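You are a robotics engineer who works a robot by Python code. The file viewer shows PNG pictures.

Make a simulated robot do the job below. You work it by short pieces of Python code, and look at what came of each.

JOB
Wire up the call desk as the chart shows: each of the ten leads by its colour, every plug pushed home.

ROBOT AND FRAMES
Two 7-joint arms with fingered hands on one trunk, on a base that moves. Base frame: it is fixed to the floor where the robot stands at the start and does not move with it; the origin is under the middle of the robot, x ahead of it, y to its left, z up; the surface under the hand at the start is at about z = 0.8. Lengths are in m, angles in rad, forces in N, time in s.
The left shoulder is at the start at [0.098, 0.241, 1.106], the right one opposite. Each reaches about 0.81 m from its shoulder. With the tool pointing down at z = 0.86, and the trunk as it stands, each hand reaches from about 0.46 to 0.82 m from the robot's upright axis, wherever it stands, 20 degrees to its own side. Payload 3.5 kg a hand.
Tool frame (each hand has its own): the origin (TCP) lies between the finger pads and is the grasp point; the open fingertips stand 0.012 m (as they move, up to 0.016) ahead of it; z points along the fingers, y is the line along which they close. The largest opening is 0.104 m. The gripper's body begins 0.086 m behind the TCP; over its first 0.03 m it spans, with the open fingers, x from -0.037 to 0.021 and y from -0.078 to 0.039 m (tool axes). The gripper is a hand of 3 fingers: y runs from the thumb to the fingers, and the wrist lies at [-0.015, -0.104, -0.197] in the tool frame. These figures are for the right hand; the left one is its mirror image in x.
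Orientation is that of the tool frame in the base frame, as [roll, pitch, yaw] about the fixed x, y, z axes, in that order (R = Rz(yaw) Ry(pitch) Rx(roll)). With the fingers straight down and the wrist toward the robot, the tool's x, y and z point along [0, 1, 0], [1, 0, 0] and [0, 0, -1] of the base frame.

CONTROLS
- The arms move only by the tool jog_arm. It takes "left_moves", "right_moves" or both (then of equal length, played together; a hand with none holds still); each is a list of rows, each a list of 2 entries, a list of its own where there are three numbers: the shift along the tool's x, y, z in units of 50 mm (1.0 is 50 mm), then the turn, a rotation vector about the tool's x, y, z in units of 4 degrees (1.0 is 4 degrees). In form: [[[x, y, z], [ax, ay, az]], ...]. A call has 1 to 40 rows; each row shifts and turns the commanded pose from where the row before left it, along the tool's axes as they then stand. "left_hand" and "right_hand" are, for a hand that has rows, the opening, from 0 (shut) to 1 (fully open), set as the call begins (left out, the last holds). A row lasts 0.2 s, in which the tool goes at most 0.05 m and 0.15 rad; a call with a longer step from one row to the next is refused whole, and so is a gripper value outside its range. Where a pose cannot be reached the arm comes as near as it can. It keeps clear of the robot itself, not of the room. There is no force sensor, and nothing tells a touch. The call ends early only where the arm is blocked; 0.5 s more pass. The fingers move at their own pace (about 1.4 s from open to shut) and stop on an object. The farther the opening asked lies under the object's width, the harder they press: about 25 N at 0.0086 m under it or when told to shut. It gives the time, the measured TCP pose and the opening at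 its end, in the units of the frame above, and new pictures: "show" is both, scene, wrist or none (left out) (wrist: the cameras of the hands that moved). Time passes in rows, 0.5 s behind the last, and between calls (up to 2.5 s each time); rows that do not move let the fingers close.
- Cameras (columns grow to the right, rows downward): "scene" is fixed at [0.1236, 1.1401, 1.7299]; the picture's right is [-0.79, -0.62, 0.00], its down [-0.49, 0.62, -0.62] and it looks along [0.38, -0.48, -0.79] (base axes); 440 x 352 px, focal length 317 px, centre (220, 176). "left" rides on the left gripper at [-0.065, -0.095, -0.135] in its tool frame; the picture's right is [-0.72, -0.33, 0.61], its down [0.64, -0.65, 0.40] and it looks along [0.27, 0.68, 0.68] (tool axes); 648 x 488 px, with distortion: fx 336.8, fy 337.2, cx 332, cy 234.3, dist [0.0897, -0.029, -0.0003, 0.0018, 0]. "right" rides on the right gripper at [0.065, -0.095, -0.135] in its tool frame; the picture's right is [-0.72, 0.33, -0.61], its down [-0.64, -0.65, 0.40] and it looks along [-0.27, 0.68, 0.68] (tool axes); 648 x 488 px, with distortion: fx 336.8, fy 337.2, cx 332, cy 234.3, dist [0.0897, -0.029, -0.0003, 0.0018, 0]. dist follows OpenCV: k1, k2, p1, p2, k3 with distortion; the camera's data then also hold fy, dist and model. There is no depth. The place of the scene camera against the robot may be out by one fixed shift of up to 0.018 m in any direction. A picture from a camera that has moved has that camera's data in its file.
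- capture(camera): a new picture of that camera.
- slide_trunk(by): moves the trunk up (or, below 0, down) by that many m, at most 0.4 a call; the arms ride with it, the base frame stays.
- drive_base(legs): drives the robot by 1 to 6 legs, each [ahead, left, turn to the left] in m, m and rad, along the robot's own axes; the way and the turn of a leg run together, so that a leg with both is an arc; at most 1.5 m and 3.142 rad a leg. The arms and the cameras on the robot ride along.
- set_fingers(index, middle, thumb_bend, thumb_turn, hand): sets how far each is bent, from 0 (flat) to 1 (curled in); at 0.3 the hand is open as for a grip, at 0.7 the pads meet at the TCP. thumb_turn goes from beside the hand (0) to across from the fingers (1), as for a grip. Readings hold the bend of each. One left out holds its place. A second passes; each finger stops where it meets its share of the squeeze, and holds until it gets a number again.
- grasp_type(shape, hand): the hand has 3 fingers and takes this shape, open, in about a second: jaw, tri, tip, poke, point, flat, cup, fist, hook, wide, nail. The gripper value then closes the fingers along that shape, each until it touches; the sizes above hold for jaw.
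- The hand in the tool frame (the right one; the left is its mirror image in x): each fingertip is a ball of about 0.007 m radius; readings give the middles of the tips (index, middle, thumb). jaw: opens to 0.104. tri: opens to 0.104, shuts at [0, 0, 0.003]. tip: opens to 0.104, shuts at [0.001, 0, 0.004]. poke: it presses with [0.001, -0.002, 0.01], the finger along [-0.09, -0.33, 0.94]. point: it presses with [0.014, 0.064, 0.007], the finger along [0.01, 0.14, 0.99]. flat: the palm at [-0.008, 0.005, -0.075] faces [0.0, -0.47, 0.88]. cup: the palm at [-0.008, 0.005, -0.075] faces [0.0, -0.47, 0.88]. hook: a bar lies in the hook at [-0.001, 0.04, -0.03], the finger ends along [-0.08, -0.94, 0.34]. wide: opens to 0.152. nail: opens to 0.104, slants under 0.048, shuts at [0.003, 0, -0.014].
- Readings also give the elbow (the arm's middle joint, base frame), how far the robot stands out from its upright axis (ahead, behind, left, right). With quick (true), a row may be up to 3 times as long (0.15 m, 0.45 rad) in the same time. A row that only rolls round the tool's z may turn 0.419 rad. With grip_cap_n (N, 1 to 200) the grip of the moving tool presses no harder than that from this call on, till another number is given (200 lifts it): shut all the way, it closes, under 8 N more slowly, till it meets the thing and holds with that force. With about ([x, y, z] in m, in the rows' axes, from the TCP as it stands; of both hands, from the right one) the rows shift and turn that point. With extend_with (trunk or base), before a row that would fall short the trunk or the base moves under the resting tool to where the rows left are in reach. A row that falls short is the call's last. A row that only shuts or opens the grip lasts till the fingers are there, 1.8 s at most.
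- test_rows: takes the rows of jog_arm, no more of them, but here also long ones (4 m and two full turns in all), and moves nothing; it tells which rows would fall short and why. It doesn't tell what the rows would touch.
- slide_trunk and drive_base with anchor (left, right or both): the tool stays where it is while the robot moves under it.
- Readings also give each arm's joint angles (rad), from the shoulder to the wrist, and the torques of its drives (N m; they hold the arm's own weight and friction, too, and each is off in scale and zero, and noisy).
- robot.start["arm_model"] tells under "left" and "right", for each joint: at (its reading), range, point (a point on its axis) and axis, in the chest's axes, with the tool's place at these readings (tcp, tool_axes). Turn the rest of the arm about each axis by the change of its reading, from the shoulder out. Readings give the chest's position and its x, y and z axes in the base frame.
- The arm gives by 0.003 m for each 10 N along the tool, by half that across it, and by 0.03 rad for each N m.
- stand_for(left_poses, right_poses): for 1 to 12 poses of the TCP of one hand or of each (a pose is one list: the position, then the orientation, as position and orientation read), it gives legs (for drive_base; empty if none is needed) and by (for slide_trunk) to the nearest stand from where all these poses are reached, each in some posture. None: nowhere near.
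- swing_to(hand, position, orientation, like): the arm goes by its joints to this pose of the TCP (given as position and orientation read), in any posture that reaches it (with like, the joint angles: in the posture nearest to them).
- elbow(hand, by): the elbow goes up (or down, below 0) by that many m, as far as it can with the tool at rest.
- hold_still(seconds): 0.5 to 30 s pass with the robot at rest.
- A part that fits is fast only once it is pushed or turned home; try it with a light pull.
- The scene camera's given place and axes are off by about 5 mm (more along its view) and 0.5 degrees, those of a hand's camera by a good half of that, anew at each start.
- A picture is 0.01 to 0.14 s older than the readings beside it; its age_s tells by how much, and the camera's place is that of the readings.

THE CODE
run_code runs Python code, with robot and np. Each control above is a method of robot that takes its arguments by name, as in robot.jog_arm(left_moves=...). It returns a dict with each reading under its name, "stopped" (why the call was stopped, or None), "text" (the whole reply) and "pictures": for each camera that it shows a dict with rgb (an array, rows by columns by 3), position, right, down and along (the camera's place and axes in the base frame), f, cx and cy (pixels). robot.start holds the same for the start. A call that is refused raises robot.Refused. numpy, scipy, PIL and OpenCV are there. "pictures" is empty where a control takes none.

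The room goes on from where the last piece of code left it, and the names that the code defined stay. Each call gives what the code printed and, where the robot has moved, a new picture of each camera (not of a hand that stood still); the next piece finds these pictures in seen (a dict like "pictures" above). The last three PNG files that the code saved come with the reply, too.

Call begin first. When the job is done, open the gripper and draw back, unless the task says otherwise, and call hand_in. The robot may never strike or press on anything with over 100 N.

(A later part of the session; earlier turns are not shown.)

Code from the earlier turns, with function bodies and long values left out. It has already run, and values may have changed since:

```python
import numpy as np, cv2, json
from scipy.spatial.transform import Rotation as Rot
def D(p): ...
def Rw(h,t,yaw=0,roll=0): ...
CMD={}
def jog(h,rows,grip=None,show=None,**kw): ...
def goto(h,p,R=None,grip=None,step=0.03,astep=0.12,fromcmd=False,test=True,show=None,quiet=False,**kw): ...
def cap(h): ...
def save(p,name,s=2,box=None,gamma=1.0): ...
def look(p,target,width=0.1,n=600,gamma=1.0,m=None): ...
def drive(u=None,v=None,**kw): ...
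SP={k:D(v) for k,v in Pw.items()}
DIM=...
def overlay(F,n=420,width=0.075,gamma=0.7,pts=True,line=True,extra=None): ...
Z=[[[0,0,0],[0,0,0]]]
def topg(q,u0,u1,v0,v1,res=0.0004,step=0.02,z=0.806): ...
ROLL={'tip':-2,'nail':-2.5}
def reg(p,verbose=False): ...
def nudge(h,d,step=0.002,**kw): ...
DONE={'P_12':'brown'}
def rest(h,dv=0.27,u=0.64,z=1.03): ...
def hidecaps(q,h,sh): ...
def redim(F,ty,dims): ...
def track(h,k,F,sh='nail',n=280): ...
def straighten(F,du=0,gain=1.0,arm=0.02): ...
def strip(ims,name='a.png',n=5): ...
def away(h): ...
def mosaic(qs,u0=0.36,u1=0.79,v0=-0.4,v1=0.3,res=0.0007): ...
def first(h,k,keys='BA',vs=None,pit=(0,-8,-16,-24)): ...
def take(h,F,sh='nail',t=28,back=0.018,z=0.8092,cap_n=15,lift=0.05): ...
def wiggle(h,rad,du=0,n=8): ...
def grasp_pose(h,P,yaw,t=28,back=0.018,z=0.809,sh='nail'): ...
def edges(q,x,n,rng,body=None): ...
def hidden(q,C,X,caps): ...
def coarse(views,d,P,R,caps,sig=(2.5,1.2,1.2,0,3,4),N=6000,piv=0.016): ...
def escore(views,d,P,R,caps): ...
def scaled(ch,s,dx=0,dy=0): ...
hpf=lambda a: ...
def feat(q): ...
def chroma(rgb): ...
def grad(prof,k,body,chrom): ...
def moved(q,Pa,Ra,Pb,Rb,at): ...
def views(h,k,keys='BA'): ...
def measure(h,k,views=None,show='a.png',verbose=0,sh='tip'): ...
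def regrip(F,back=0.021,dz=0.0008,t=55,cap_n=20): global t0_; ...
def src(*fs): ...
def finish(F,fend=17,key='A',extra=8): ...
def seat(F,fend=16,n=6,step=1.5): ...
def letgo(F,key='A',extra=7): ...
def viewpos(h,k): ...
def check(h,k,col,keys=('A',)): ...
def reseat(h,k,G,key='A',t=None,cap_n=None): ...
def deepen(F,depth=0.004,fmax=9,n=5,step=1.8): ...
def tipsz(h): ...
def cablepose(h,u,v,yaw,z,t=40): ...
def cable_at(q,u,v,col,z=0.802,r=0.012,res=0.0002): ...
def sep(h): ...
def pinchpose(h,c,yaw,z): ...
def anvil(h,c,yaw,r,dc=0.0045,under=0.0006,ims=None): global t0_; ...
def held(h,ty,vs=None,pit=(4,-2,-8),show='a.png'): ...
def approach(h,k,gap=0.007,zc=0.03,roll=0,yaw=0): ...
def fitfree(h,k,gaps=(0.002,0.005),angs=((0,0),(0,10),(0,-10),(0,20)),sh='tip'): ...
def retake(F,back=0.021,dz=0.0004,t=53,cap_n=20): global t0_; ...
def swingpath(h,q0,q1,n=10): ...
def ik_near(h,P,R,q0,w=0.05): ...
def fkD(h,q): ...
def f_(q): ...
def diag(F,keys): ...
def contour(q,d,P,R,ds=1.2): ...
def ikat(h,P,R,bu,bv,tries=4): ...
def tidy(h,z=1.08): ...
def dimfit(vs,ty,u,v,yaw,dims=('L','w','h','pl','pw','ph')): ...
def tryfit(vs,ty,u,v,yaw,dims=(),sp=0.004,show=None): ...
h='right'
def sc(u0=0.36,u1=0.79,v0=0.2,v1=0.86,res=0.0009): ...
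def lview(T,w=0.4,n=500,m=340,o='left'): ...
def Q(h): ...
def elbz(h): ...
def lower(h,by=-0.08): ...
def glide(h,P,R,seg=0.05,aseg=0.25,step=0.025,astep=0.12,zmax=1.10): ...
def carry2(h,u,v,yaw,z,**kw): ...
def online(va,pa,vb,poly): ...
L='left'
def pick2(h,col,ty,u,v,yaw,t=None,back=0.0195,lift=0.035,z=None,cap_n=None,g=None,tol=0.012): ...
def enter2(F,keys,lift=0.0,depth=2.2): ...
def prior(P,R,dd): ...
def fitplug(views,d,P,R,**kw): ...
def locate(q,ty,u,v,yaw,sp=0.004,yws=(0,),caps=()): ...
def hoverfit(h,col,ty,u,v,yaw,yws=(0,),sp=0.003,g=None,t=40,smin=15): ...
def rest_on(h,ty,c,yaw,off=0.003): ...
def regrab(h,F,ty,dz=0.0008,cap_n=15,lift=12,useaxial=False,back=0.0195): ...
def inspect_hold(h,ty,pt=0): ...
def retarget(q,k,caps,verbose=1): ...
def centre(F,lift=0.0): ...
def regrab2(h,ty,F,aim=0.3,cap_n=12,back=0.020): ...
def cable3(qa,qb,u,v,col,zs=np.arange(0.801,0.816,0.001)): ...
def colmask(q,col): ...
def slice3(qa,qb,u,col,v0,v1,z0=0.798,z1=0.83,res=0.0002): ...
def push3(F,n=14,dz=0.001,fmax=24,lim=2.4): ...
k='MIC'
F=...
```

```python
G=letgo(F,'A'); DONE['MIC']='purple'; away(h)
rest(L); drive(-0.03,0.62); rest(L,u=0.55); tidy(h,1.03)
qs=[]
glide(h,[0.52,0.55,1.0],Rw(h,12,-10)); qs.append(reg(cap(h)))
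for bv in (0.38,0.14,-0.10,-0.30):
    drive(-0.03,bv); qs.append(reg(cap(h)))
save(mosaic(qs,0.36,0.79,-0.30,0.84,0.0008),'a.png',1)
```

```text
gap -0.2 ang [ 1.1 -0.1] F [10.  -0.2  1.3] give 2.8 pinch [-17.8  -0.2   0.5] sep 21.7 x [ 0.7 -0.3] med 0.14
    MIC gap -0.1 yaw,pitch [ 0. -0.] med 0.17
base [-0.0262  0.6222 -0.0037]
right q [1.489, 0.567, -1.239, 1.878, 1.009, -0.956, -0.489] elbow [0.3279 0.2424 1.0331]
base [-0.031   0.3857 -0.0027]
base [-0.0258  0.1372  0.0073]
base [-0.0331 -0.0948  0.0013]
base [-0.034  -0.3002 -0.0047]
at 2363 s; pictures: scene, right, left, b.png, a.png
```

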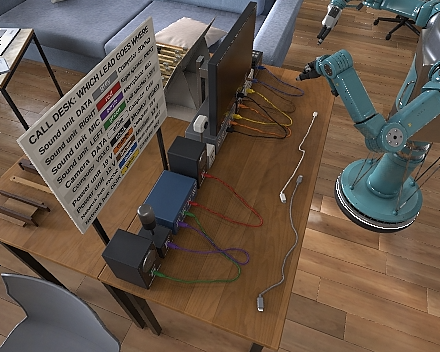

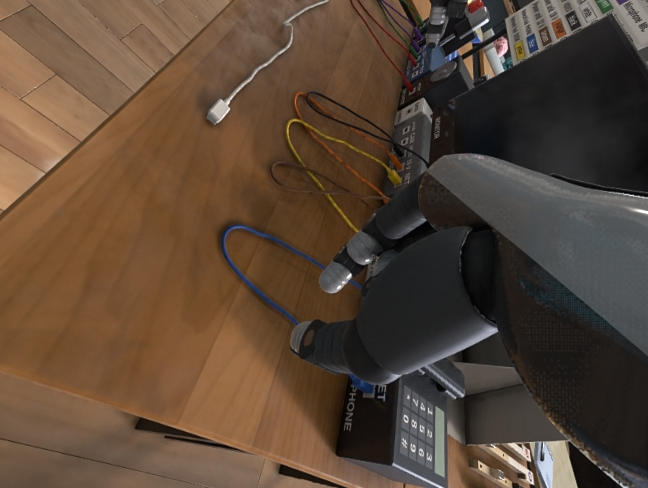

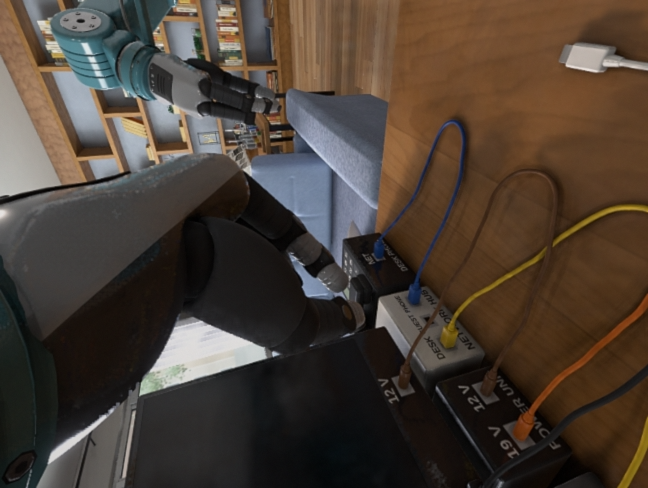

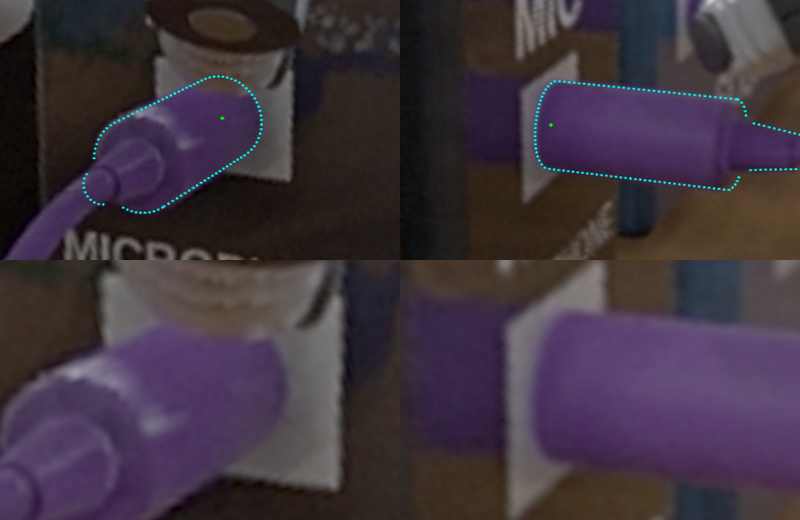

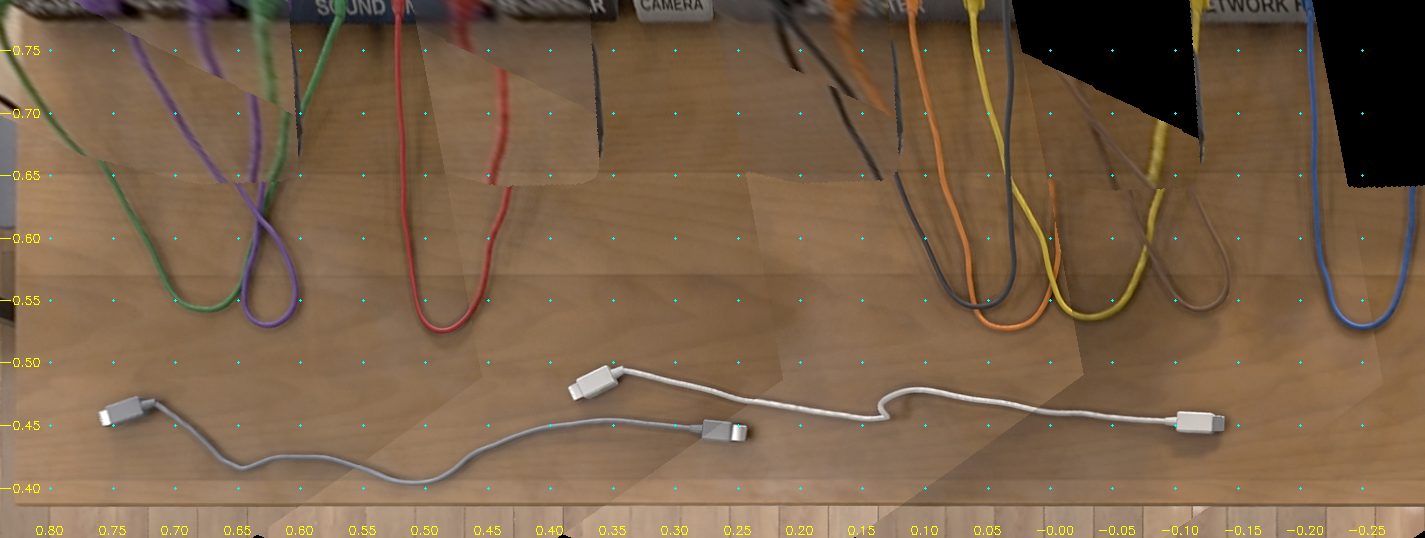

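```python
drive(0.06,0.26); rest(L)
ims=[]
for kk in ('C_CAM','CAMERA'):
    glide(h,[0.70,SP[kk][1]+0.035,0.875],Rw(h,48,0)); q=reg(cap(h))
    for k2 in (('C_CAM','C_SOUND') if kk=='C_CAM' else ('CAMERA','S_DATA')):
        ims.append(look(q,SP[k2],0.035,350,0.5,280)['rgb'])
save(np.hstack(ims),'a.png',1); print(DIM['usb'])
```

```text
base [0.0566 0.2573 0.0023]
{'round': False, 'L': 27.3, 'w': 15.9, 'h': 8.4, 'pl': 9.2, 'pw': 12, 'ph': 4.5, 's0': 7, 's1': 4.6, 'sl': 10}
at 2374 s; pictures: scene, right, left, a.png
```

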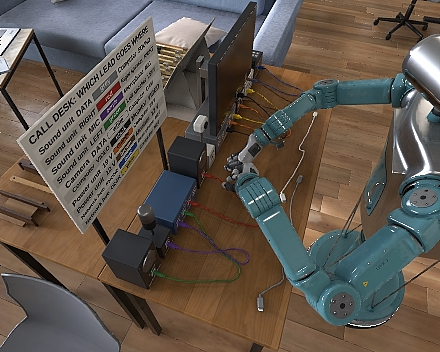

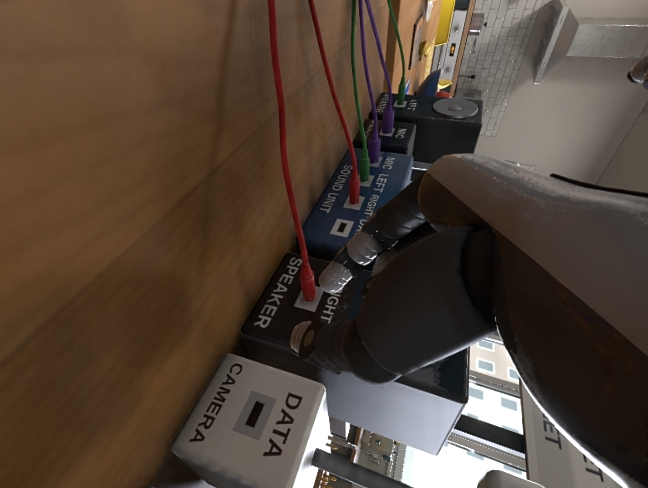

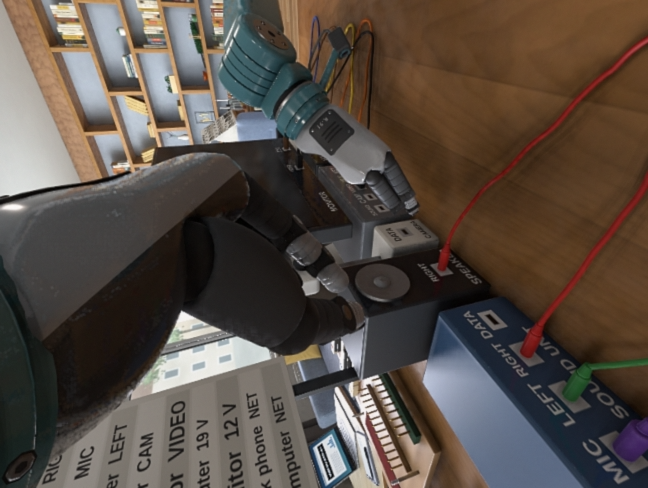

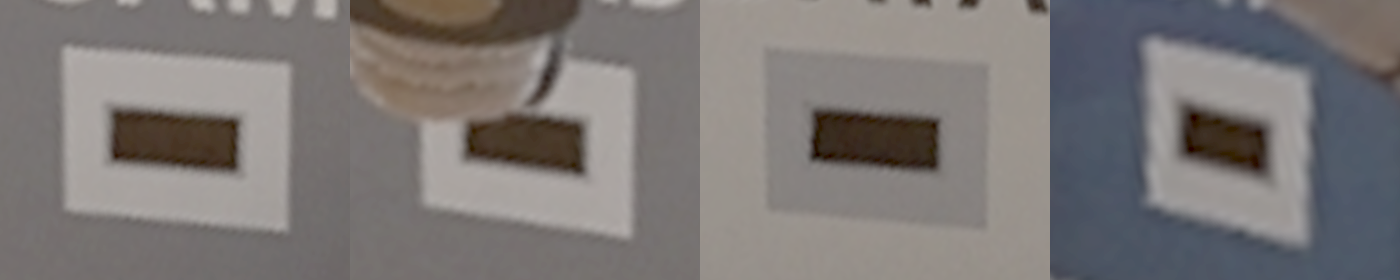

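```python
glide(h,[0.64,0.20,1.0],Rw(h,35,-20))
drive(-0.06,0.29); rest(L,u=0.52)
glide(h,[0.48,0.02,0.97],Rw(h,35,-65)); print(Q(h))
F,q=hoverfit(h,'white','usb',0.452,-0.126,-93); print(Q(h))
save(topg(q,0.40,0.52,-0.18,0.0,0.0003,0.02),'a.png',1)
```

```text
base [-0.0549  0.2915  0.0033]
[ 1.424  0.909 -0.991  2.243  0.703 -1.742  0.377]
usb score 61 [ 0.4532 -0.1316  0.8042] yaw -92.6 med 0.16
[ 1.162  1.126 -1.122  2.225  0.323 -1.737  0.717]
at 2390 s; pictures: scene, right, left, c.png, a.png
```

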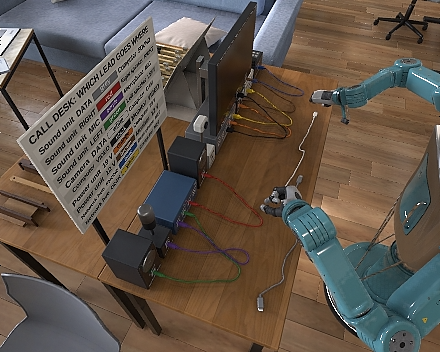

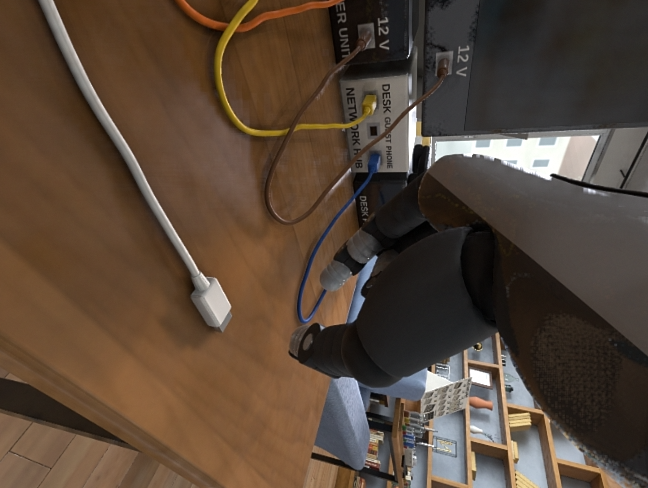

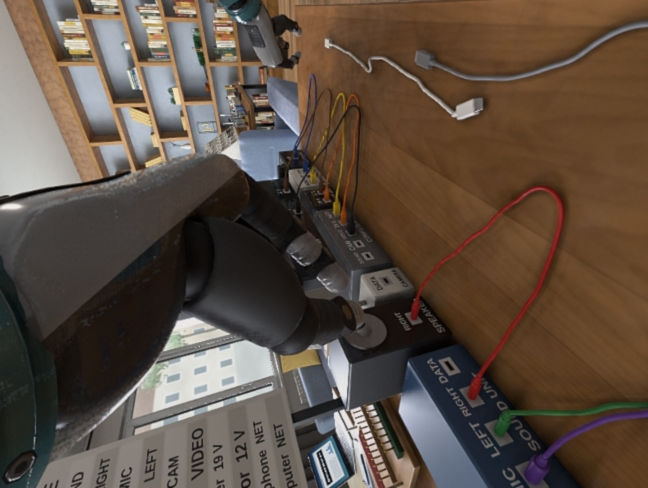

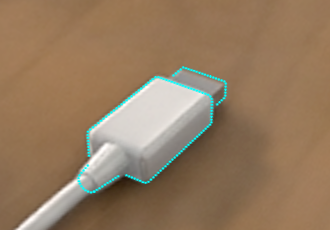

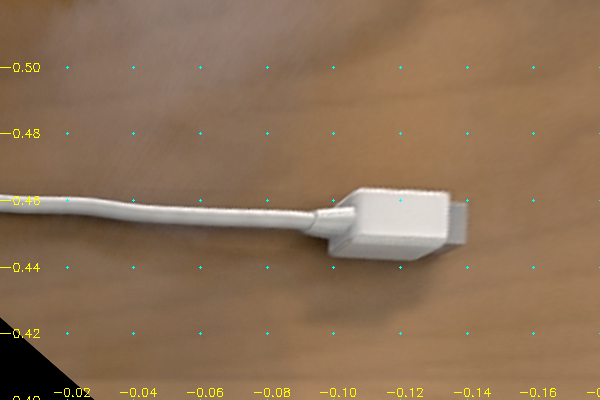

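```python
take(h,F,sh='tip',t=52,back=0.0185,z=0.8057,cap_n=15,lift=0.04); print(Q(h))
assert sep(h)>20
carry2(h,0.50,-0.03,-70,0.90); carry2(h,0.57,0.12,-35,0.92); carry2(h,0.61,0.20,-5,0.90)
save(lview([0.55,0.22,0.84],0.5,800,500),'a.png',1)
```

```text
tips z [0.8067 0.8073]
sep closed 25.6 lifted 26.0 [  1.3  12.6   3.8  -1.4 -13.2   2.8]
[ 1.105  1.026 -1.23   2.154  0.072 -1.822  0.66 ]
sep 26.0 [ 1.248  0.906 -1.236  2.246  0.136 -1.717  0.422] elbow z 1.0032
sep 26.0 [ 1.368  0.757 -1.274  2.101  0.316 -1.215  0.106] elbow z 1.0146
sep 26.0 [ 1.492  0.728 -1.428  1.801  0.784 -0.559 -0.445] elbow z 1.0373
at 2406 s; pictures: scene, right, a.png
```

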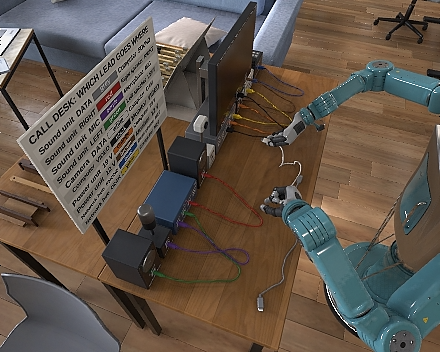

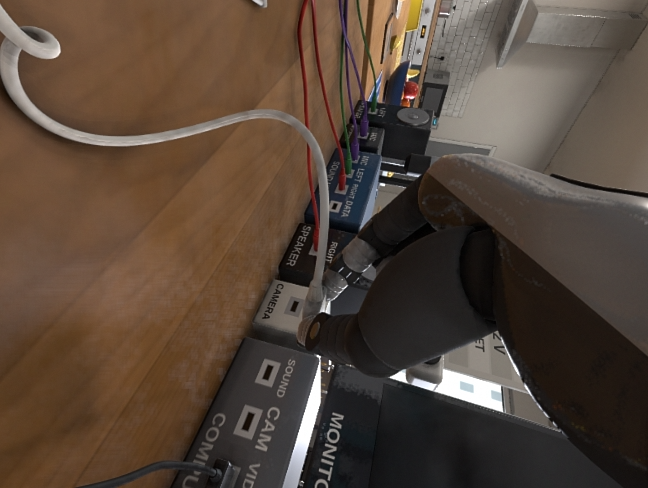

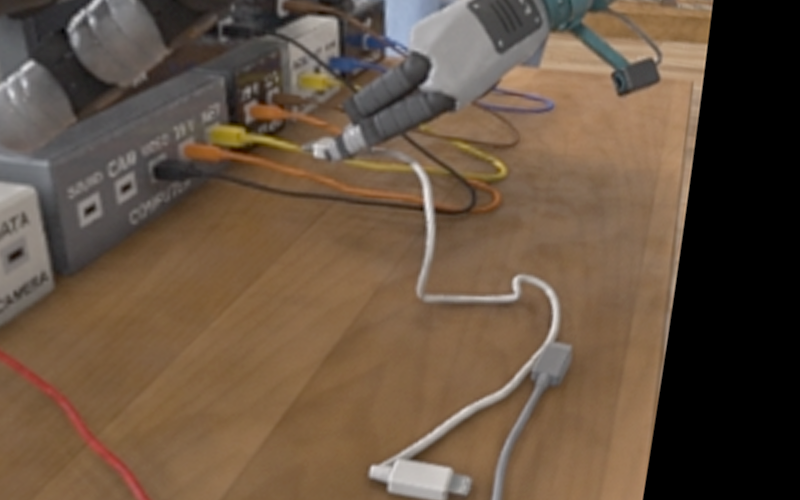

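```python
k='C_CAM'
drive(0.085,0.2124,anchor='right'); print(sep(h),Q(h))
carry2(h,0.72,0.185,0,0.86)
approach(h,k,zc=0.008,gap=0.009,yaw=0); F=first(h,k,['B','A'],pit=(4,-2,-8,-14))
```

```text
base [0.0857 0.2101 0.0003]
25.964206130748536 [ 1.302  0.6   -1.367  2.276  0.328 -1.068 -0.063]
sep 26.0 [ 1.388  0.613 -1.438  1.824  0.583 -0.579 -0.344] elbow z 1.0052
hand shift between views [ 0.1  -0.38  0.26]
scores [(78, 2), (80, 2), (81, 2), (37, -6)]
tip [0.7647 0.1843 0.8377] ypr [ 2.7  2.1 -1.7] sd [0.05 0.15 0.07 0.31 0.2  0.32] pinch in plug [-19.   -0.4   3.5] med 0.18
==> tip - socket (mm) [-9.82  1.9  -1.97] n [6, 5, 8]
at 2419 s; pictures: scene, right, left, a.png
```

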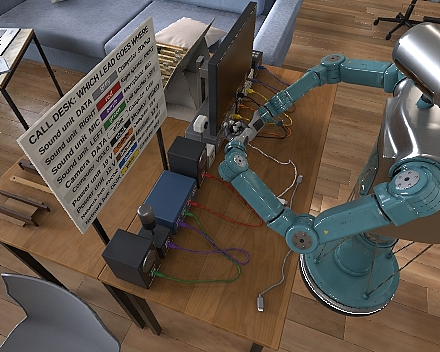

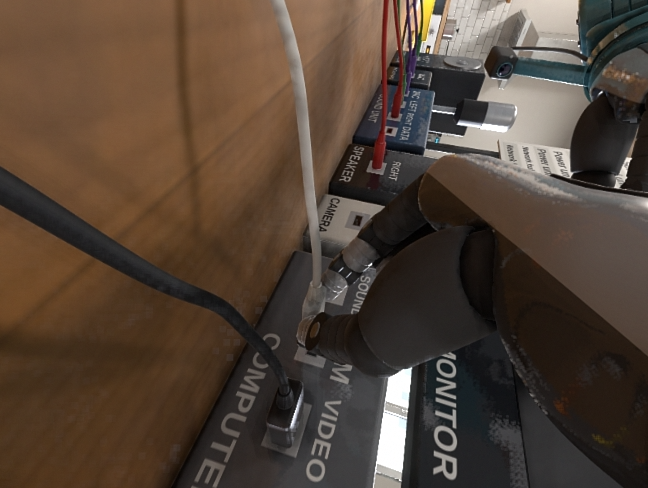

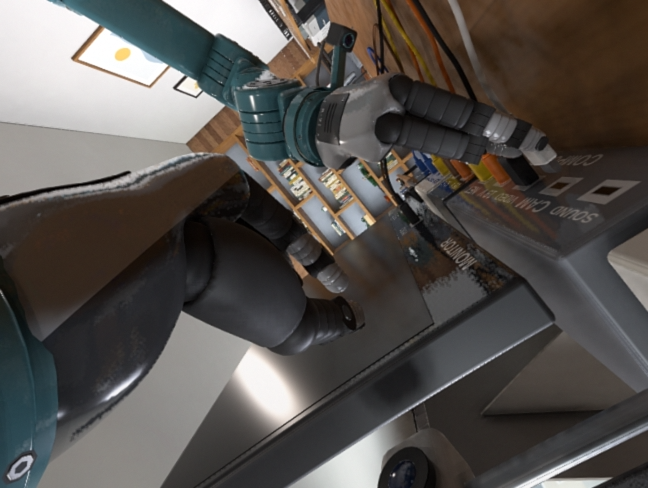

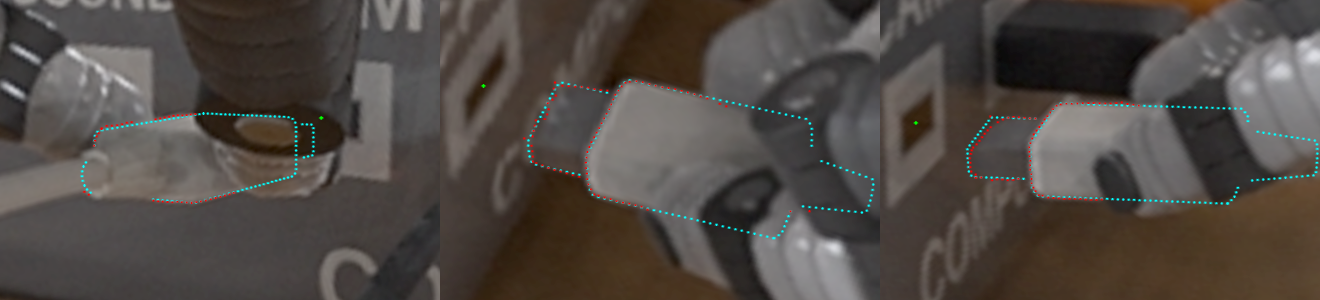

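```python
G=redim(F,'usb',('w','h','pw','ph','pl'))
F=enter2(F,['B','A'],depth=2.5); print(F['gap'],F['f'],F['pinch']); save(F['im'],'a.png',2)
```

```text
{'w': 15.4, 'h': 8.97, 'pw': 12.58, 'ph': 4.5, 'pl': 8.64} [0.13 0.06 0.22 0.16 0.08] tip [-10.34   1.11  -2.32] [ 0.9  3.1 -1.5]
hand shift between views [ 0.04 -0.09  0.14]
tip [0.7699 0.183  0.8397] ypr [ 1.5 -0.3 -0.5] sd [0.06 0.1  0.06 0.31 0.2  0.32] pinch in plug [-18.9  -0.4   3.5] med 0.19
==> tip - socket (mm) [-4.66  0.59 -0.06] n [6, 4, 5]
  bias spread [-0.   0.  -0.1  0.  -0.1 -0.   0.3 -0. ] plate shift [0. 0. 0.] [6, 7, 7, 7]
 gap 8.2 ang [0.1 0.2] F [ 1.1 -1.3  0.6] give 1.9 pinch [-18.1  -0.6   4. ] sep 25.6 x [ 1.3 -2.5] med 0.19
in
0.008226944543426207 [ 1.1 -1.3  0.6] [-18.1335  -0.6048   4.0017]
at 2427 s; pictures: scene, right, left, b.png, a.png
```

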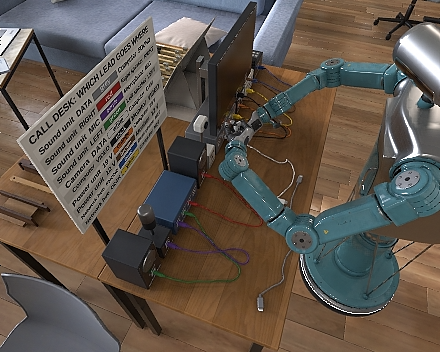

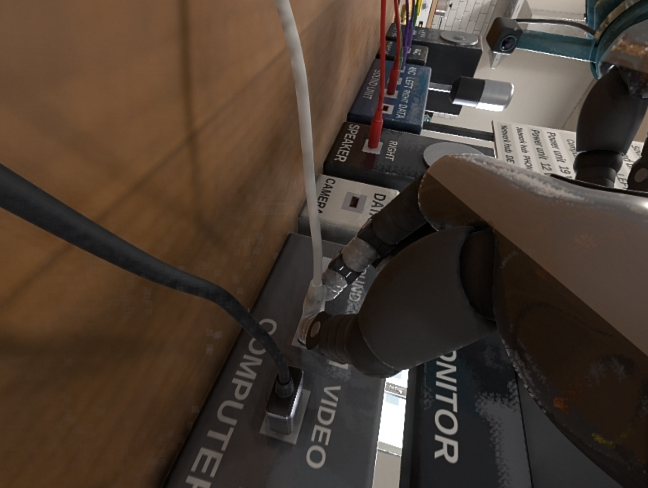

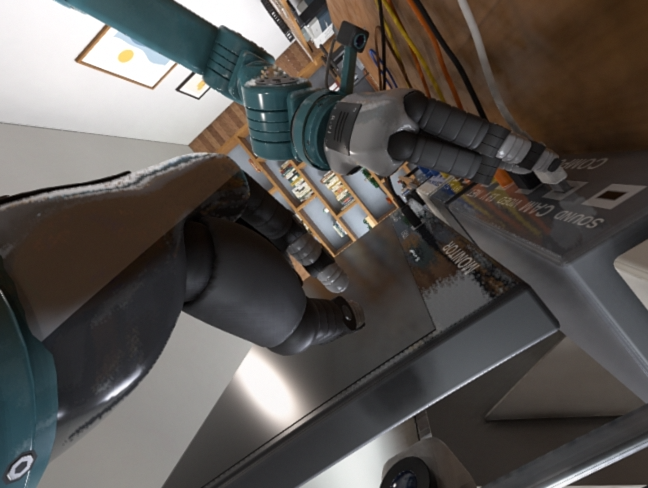

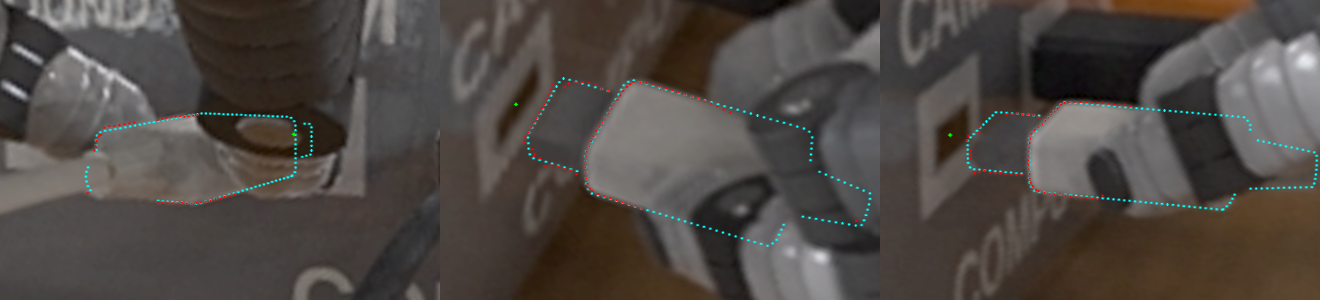

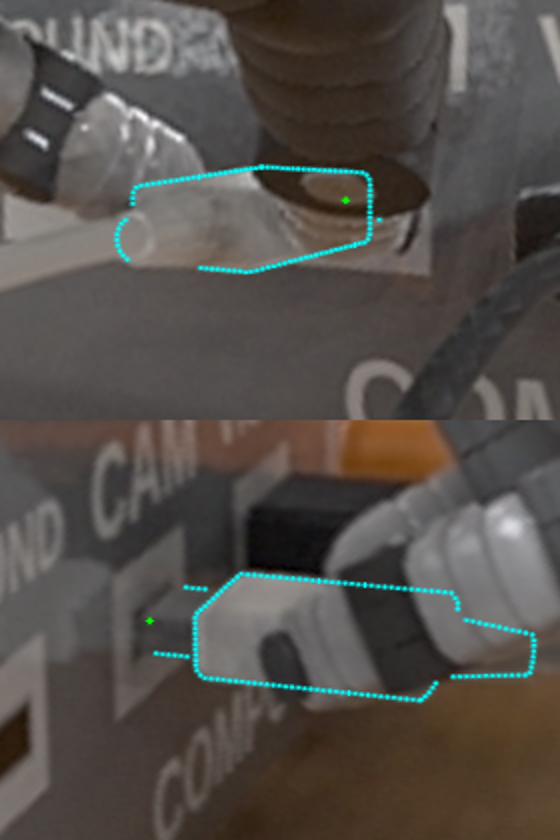

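```python
DIM['usb'].update(w=15.6,h=8.8,pl=8.8,pw=12.3)
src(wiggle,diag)
for i in range(2):
    nudge(h,[1.2,0,0],step=0.0012); F=track(h,k,F,'tip')
    if F['f'][0]>5: break
save(F['im'],'a.png',2)
```

```text
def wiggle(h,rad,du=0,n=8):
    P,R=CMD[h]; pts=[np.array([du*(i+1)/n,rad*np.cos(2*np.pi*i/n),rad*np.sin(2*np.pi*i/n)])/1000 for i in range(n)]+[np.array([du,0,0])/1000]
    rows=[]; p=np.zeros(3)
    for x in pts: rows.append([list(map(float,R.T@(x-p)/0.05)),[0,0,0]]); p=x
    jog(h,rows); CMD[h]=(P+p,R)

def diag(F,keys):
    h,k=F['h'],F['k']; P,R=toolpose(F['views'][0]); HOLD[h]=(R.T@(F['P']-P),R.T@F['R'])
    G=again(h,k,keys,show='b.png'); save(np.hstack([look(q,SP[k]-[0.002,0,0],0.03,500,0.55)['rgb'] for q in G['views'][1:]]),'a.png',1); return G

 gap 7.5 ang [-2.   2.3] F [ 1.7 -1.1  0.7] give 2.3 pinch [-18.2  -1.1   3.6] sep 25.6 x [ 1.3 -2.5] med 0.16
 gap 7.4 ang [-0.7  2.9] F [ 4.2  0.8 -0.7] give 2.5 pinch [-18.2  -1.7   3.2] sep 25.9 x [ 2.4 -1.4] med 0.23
at 2428 s; pictures: scene, a.png
```

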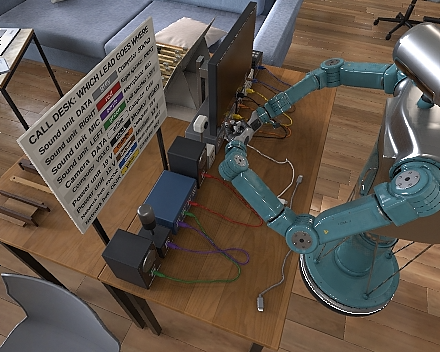

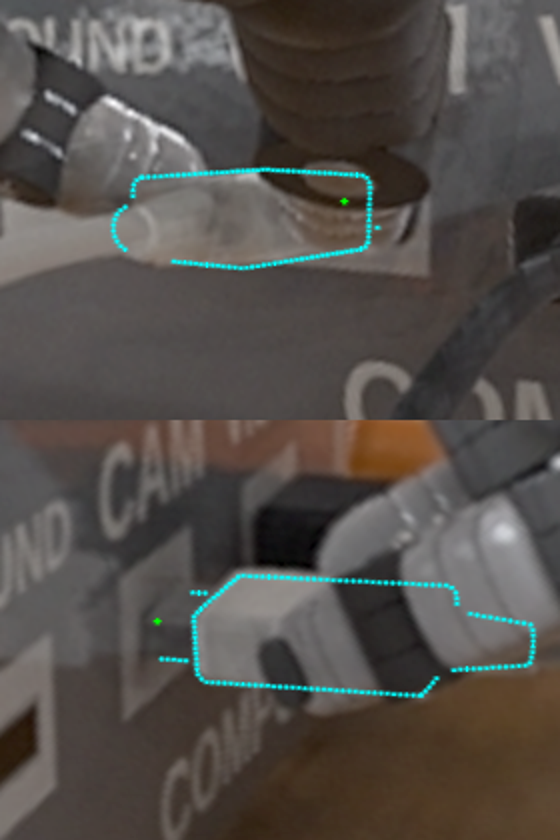

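```python
G=diag(F,['B','A'])
```

```text
hand shift between views [0.15 0.05 0.07]
tip [0.7763 0.182  0.8399] ypr [-1.5  0.1 -2.9] sd [0.06 0.11 0.07 0.28 0.2  0.37] pinch in plug [-17.6  -1.5   3.2] med 0.12
==> tip - socket (mm) [ 1.79 -0.4   0.23] n [7, 3, 5]
at 2432 s; pictures: scene, left, b.png, a.png
```

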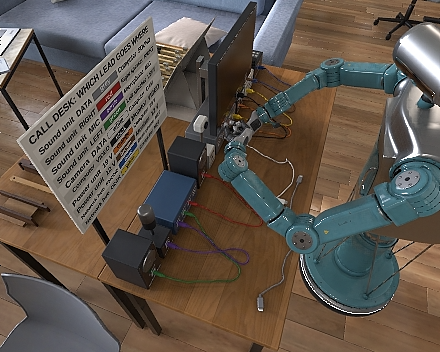

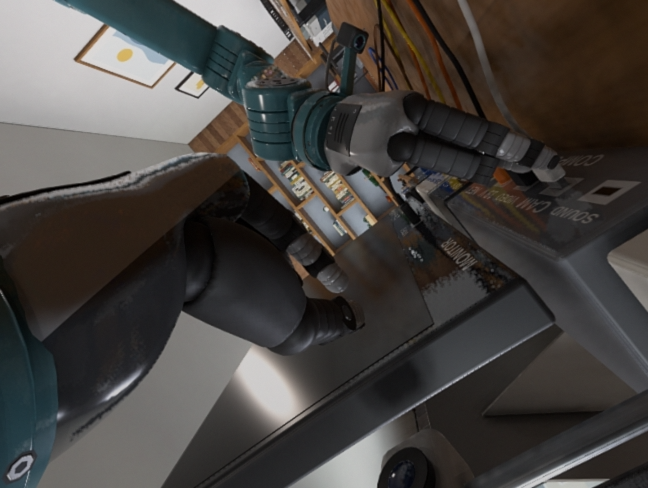

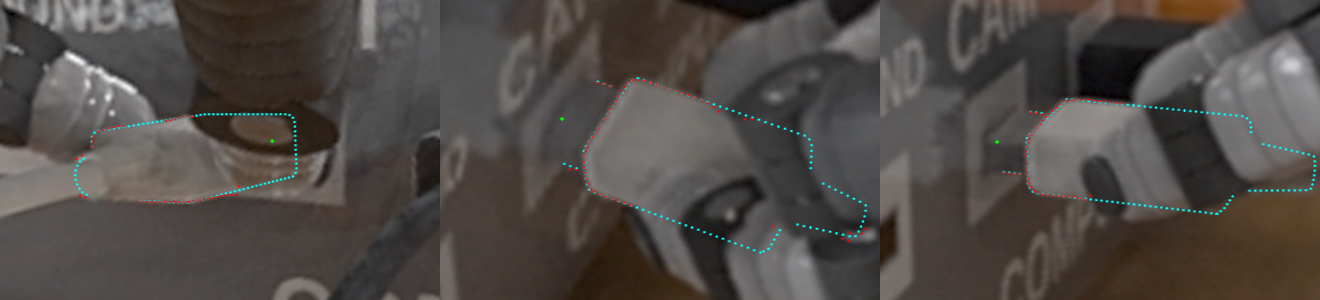

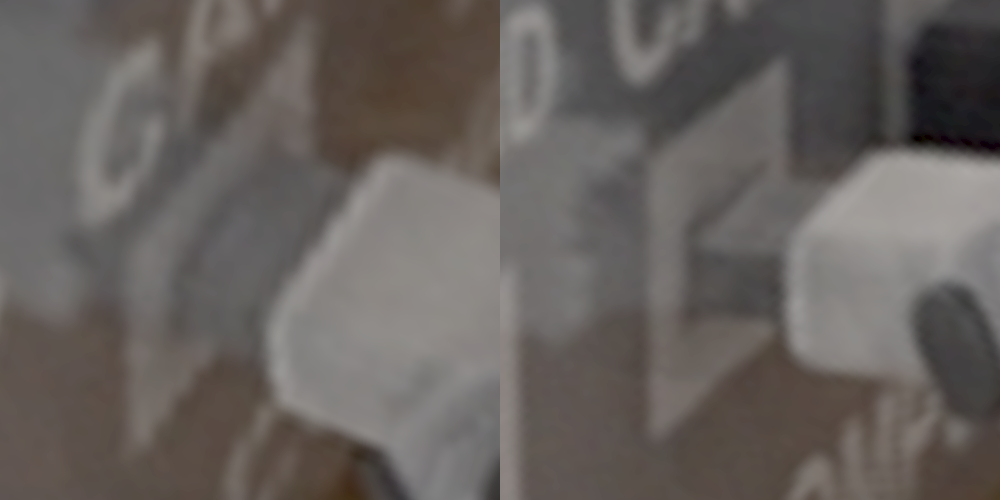

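```python
def rollfix(h,k,deg):
    dR=Rot.from_euler('x',deg,degrees=True).as_matrix(); S=SP[k]; P,R=CMD[h]
    goto(h,S+dR@(P-S),dR@R,fromcmd=True,step=0.002,astep=0.02,quiet=True)
rollfix(h,k,2.0); jog(h,Z,0.0,grip_cap_n=20); F=track(h,k,F,'tip')
for i in range(3):
    straighten(F,1.5,0.6); F=track(h,k,F,'tip')
    if F['pinch'][2]>4.5 or F['f'][0]>12 or abs(F['ang']).max()>6: break
save(F['im'],'a.png',2)
```

```text
gap 6.9 ang [-0.6 -1.6] F [ 2.  -1.1  0.4] give 2.2 pinch [-18.   -1.2   3.8] sep 25.6 x [ 2.  -0.6] med 0.13
 gap 6.8 ang [-1.1 -1.3] F [ 4.6 -1.   0.1] give 3.3 pinch [-18.   -1.3   3.7] sep 25.7 x [ 2.  -0.1] med 0.14
 gap 6.3 ang [-1.7 -0.5] F [ 5.9 -0.7 -0.1] give 4.1 pinch [-17.8  -1.2   3.8] sep 25.7 x [ 2.  -0.1] med 0.13
 gap 5.7 ang [-1.4 -0.5] F [ 7.9 -0.6 -0.4] give 4.7 pinch [-17.4  -1.3   3.7] sep 25.7 x [ 2.  -0.1] med 0.13
at 2436 s; pictures: scene, a.png
```

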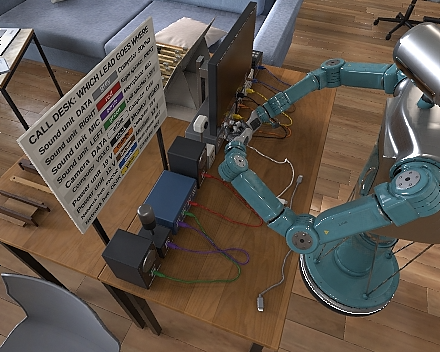

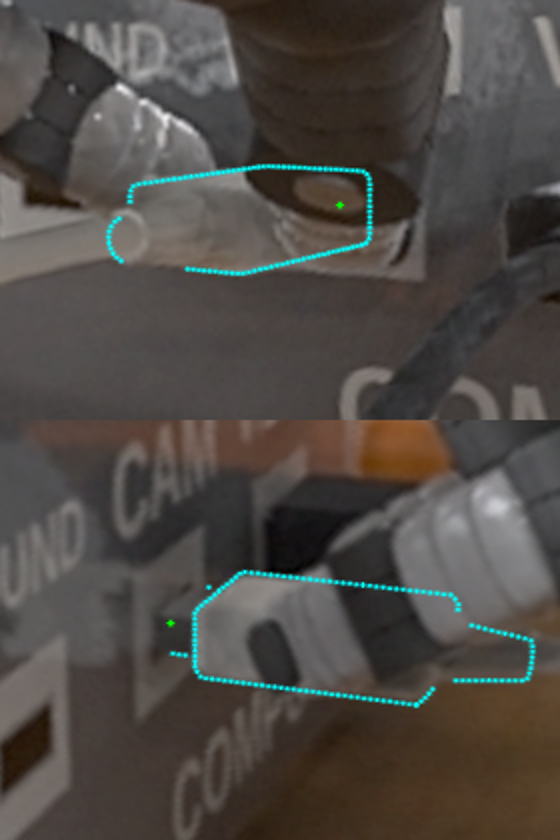

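```python
def pushu(F,n=10,fmax=22):
    h,k=F['h'],F['k']; ims=[]; home=0
    for i in range(n):
        g0=F['gap']; straighten(F,1.6 if home==0 else 1.2,0.6); F=track(h,k,F,'tip'); ims.append(F['im'])
        if F['gap']<0.0011: home+=1
        if home>=2 and g0-F['gap']<0.0004: break
        if abs(F['ang']).max()>6 or F['f'][0]>fmax or F['pinch'][0]>-11.5 or abs(F['pinch'][2])>4.8: print('HALT'); break
    F['home']=home>=2; strip(ims); return F
F=pushu(F); print(F['gap'],F['f'],F['pinch'],F['ang'])
```

```text
gap 5.3 ang [-1.3 -0.1] F [10.2 -0.8 -0.2] give 5.7 pinch [-17.2  -1.3   3.7] sep 25.7 x [ 2.  -0.1] med 0.15
 gap 4.6 ang [-1.7 -0.1] F [12.6  0.6 -1. ] give 6.5 pinch [-17.1  -1.4   3.6] sep 25.7 x [ 2.  -0.1] med 0.13
 gap 4.2 ang [-1.4  1.2] F [14.8  0.8 -1.8] give 7.5 pinch [-17.   -1.5   3.6] sep 25.7 x [ 2.  -0.1] med 0.17
 gap 0.4 ang [0.3 0.4] F [ 7.8 -3.3  1.1] give 5.7 pinch [-16.9  -0.9   3.4] sep 25.3 x [ 2.  -0.8] med 0.17
 gap 0.3 ang [-0.2  0.2] F [11.6 -0.8 -0.8] give 6.7 pinch [-16.7  -1.    3.4] sep 25.3 x [ 2.  -0.8] med 0.10
0.00034782626813667505 [11.6 -0.8 -0.8] [-16.7366  -0.9687   3.3829] [-0.2  0.2]
at 2439 s; pictures: scene, right, a.png
```

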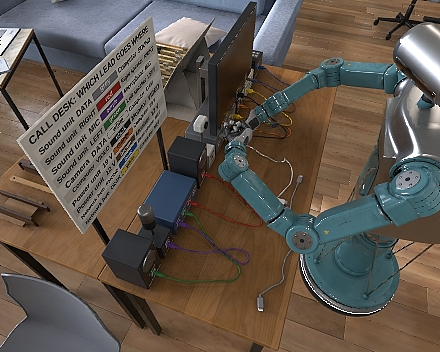

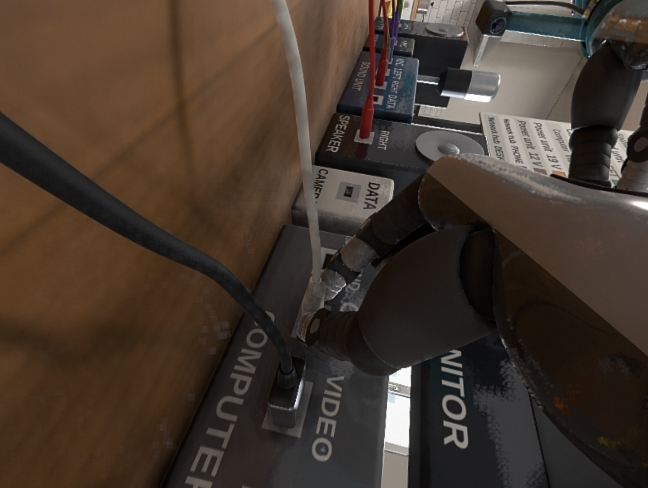

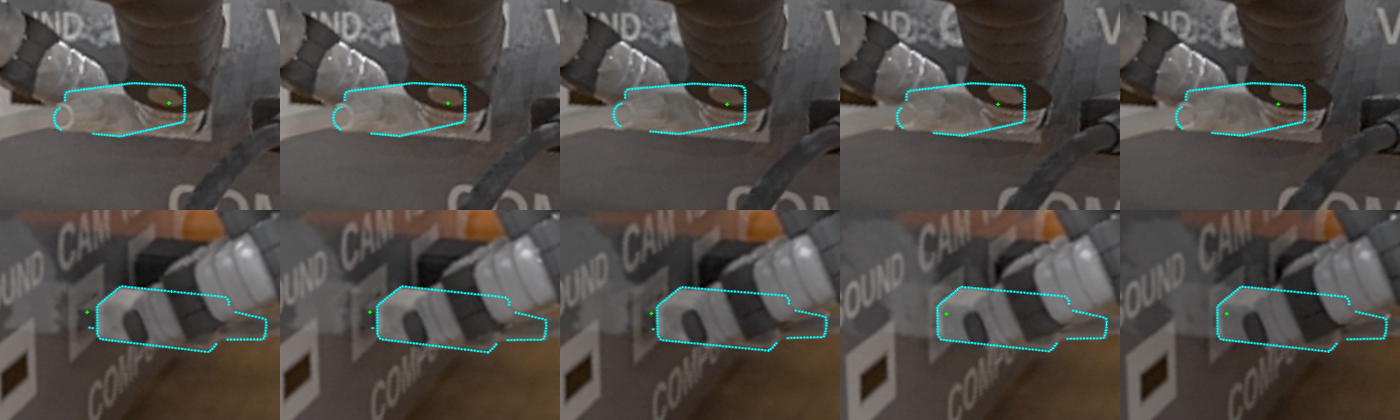

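```python
F=seat(F,16,n=3); G=letgo(F,'A'); DONE['C_CAM']='white'; away(h)
rest(L); drive(-0.04,0.30); rest(L,u=0.55); tidy(h,1.03)
qs=[]
for u_,v_ in ((0.52,0.25),(0.52,0.10)):
    glide(h,[u_,v_,1.0],Rw(h,12,-10)); qs.append(reg(cap(h)))
save(mosaic(qs,0.36,0.79,0.02,0.55,0.0005),'a.png',1)
```

```text
gap 0.3 ang [0.1 0.7] F [15.8  0.7 -1.5] give 7.8 pinch [-16.4  -0.9   3.5] sep 25.3 x [ 2.  -0.8] med 0.13
 gap 0.1 ang [-0.1  0.2] F [17.8  1.4 -1.2] give 7.8 pinch [-15.1  -0.8   3.5] sep 25.3 x [ 2.  -0.8] med 0.13
 gap 0.2 ang [-0.1  0.2] F [ 6.6 -3.1  0.1] give 4.9 pinch [-15.6  -0.8   3.6] sep 24.7 x [ 2.  -1.4] med 0.15
    C_CAM gap 0.3 yaw,pitch [-0.2 -0.1] med 0.17
base [-0.038   0.2995 -0.0027]
right q [1.471, 0.578, -1.225, 1.887, 1.009, -0.958, -0.506] elbow [ 0.3135 -0.0838  1.033 ]
at 2461 s; pictures: scene, right, left, b.png, a.png
```

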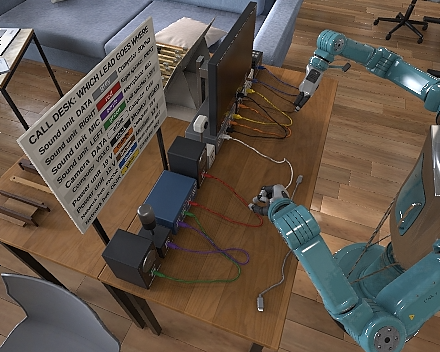

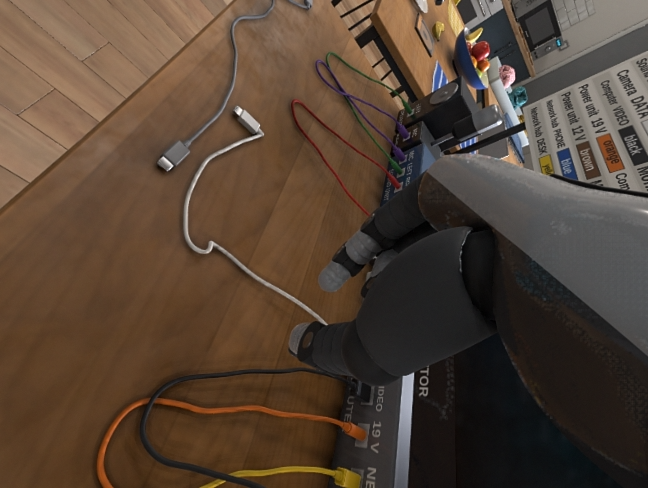

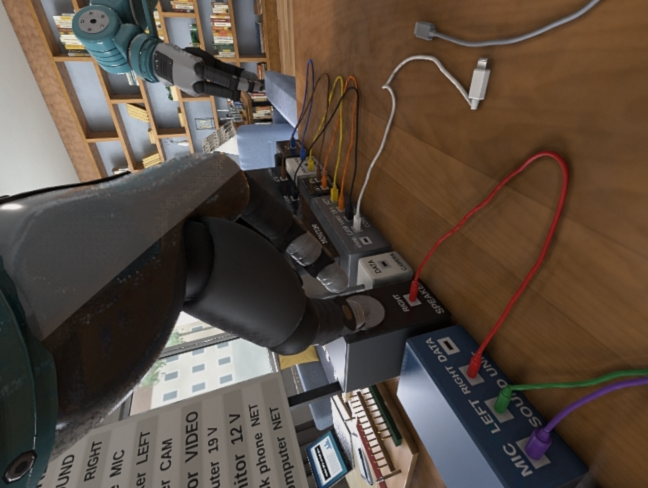

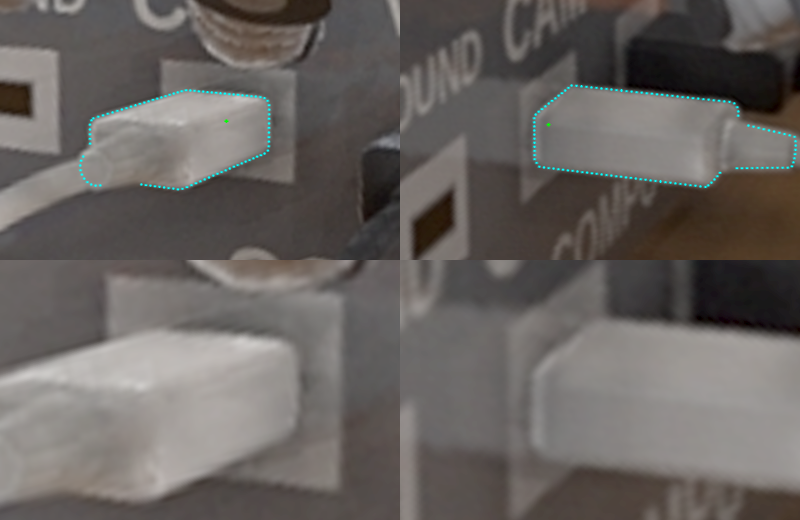

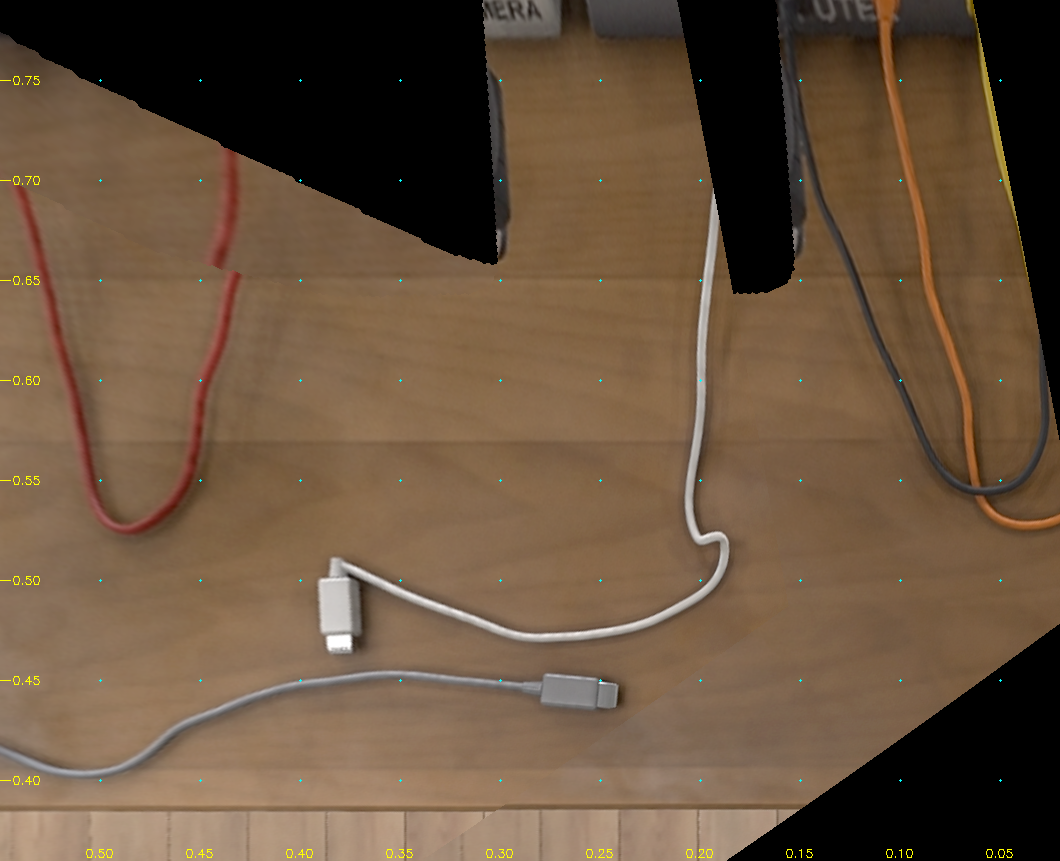

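```python
F=locate(qs[0],'usb',0.473,0.380,-176,0.003,(0,),hidecaps(qs[0],h,'tip')); save(overlay(F,330,pts=False)[50:-50],'c.png',1)
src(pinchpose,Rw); print(ROLL)
def pp(c,yaw,t,z): 
    return grasp_pose(h,[c[0],c[1],0],yaw,t=t,back=0.0,z=z,sh='tip')
for bu,bv in ((-0.04,0.45),(-0.04,0.60),(-0.1,0.5)):
    for t in (15,28):
        print(bu,bv,t,[ (lambda r:(r[0],r[1].tolist()))(ikat(h,*pp(c,y,t,0.81),bu,bv)) for c,y in (((0.487,0.381),4),((0.56,0.33),-130))])
```

```text
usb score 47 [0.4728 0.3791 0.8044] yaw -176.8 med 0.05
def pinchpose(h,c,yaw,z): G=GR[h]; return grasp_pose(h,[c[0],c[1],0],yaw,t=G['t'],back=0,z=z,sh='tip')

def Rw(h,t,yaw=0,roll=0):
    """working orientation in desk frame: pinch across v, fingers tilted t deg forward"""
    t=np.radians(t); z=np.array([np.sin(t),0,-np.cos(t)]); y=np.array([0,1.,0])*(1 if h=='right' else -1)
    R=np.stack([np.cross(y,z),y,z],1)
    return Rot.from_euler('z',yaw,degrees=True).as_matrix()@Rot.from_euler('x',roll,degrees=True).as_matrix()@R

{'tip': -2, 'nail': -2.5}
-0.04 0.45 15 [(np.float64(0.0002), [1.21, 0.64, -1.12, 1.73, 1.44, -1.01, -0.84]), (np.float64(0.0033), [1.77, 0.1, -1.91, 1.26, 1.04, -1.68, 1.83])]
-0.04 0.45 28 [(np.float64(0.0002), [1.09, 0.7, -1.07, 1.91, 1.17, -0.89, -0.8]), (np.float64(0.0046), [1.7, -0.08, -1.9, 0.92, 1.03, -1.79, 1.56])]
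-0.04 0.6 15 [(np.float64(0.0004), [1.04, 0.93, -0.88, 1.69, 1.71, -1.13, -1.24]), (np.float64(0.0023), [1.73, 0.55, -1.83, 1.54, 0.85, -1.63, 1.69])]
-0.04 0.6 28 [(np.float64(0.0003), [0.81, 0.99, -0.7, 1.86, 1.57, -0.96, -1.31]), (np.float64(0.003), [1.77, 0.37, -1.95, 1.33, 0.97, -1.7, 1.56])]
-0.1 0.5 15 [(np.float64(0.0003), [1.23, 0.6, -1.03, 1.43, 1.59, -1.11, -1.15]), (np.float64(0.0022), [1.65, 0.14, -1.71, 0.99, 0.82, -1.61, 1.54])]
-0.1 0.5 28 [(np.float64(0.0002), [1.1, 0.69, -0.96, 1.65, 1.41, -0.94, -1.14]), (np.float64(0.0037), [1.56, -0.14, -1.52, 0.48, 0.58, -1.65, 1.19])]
at 2461 s; pictures: c.png
```

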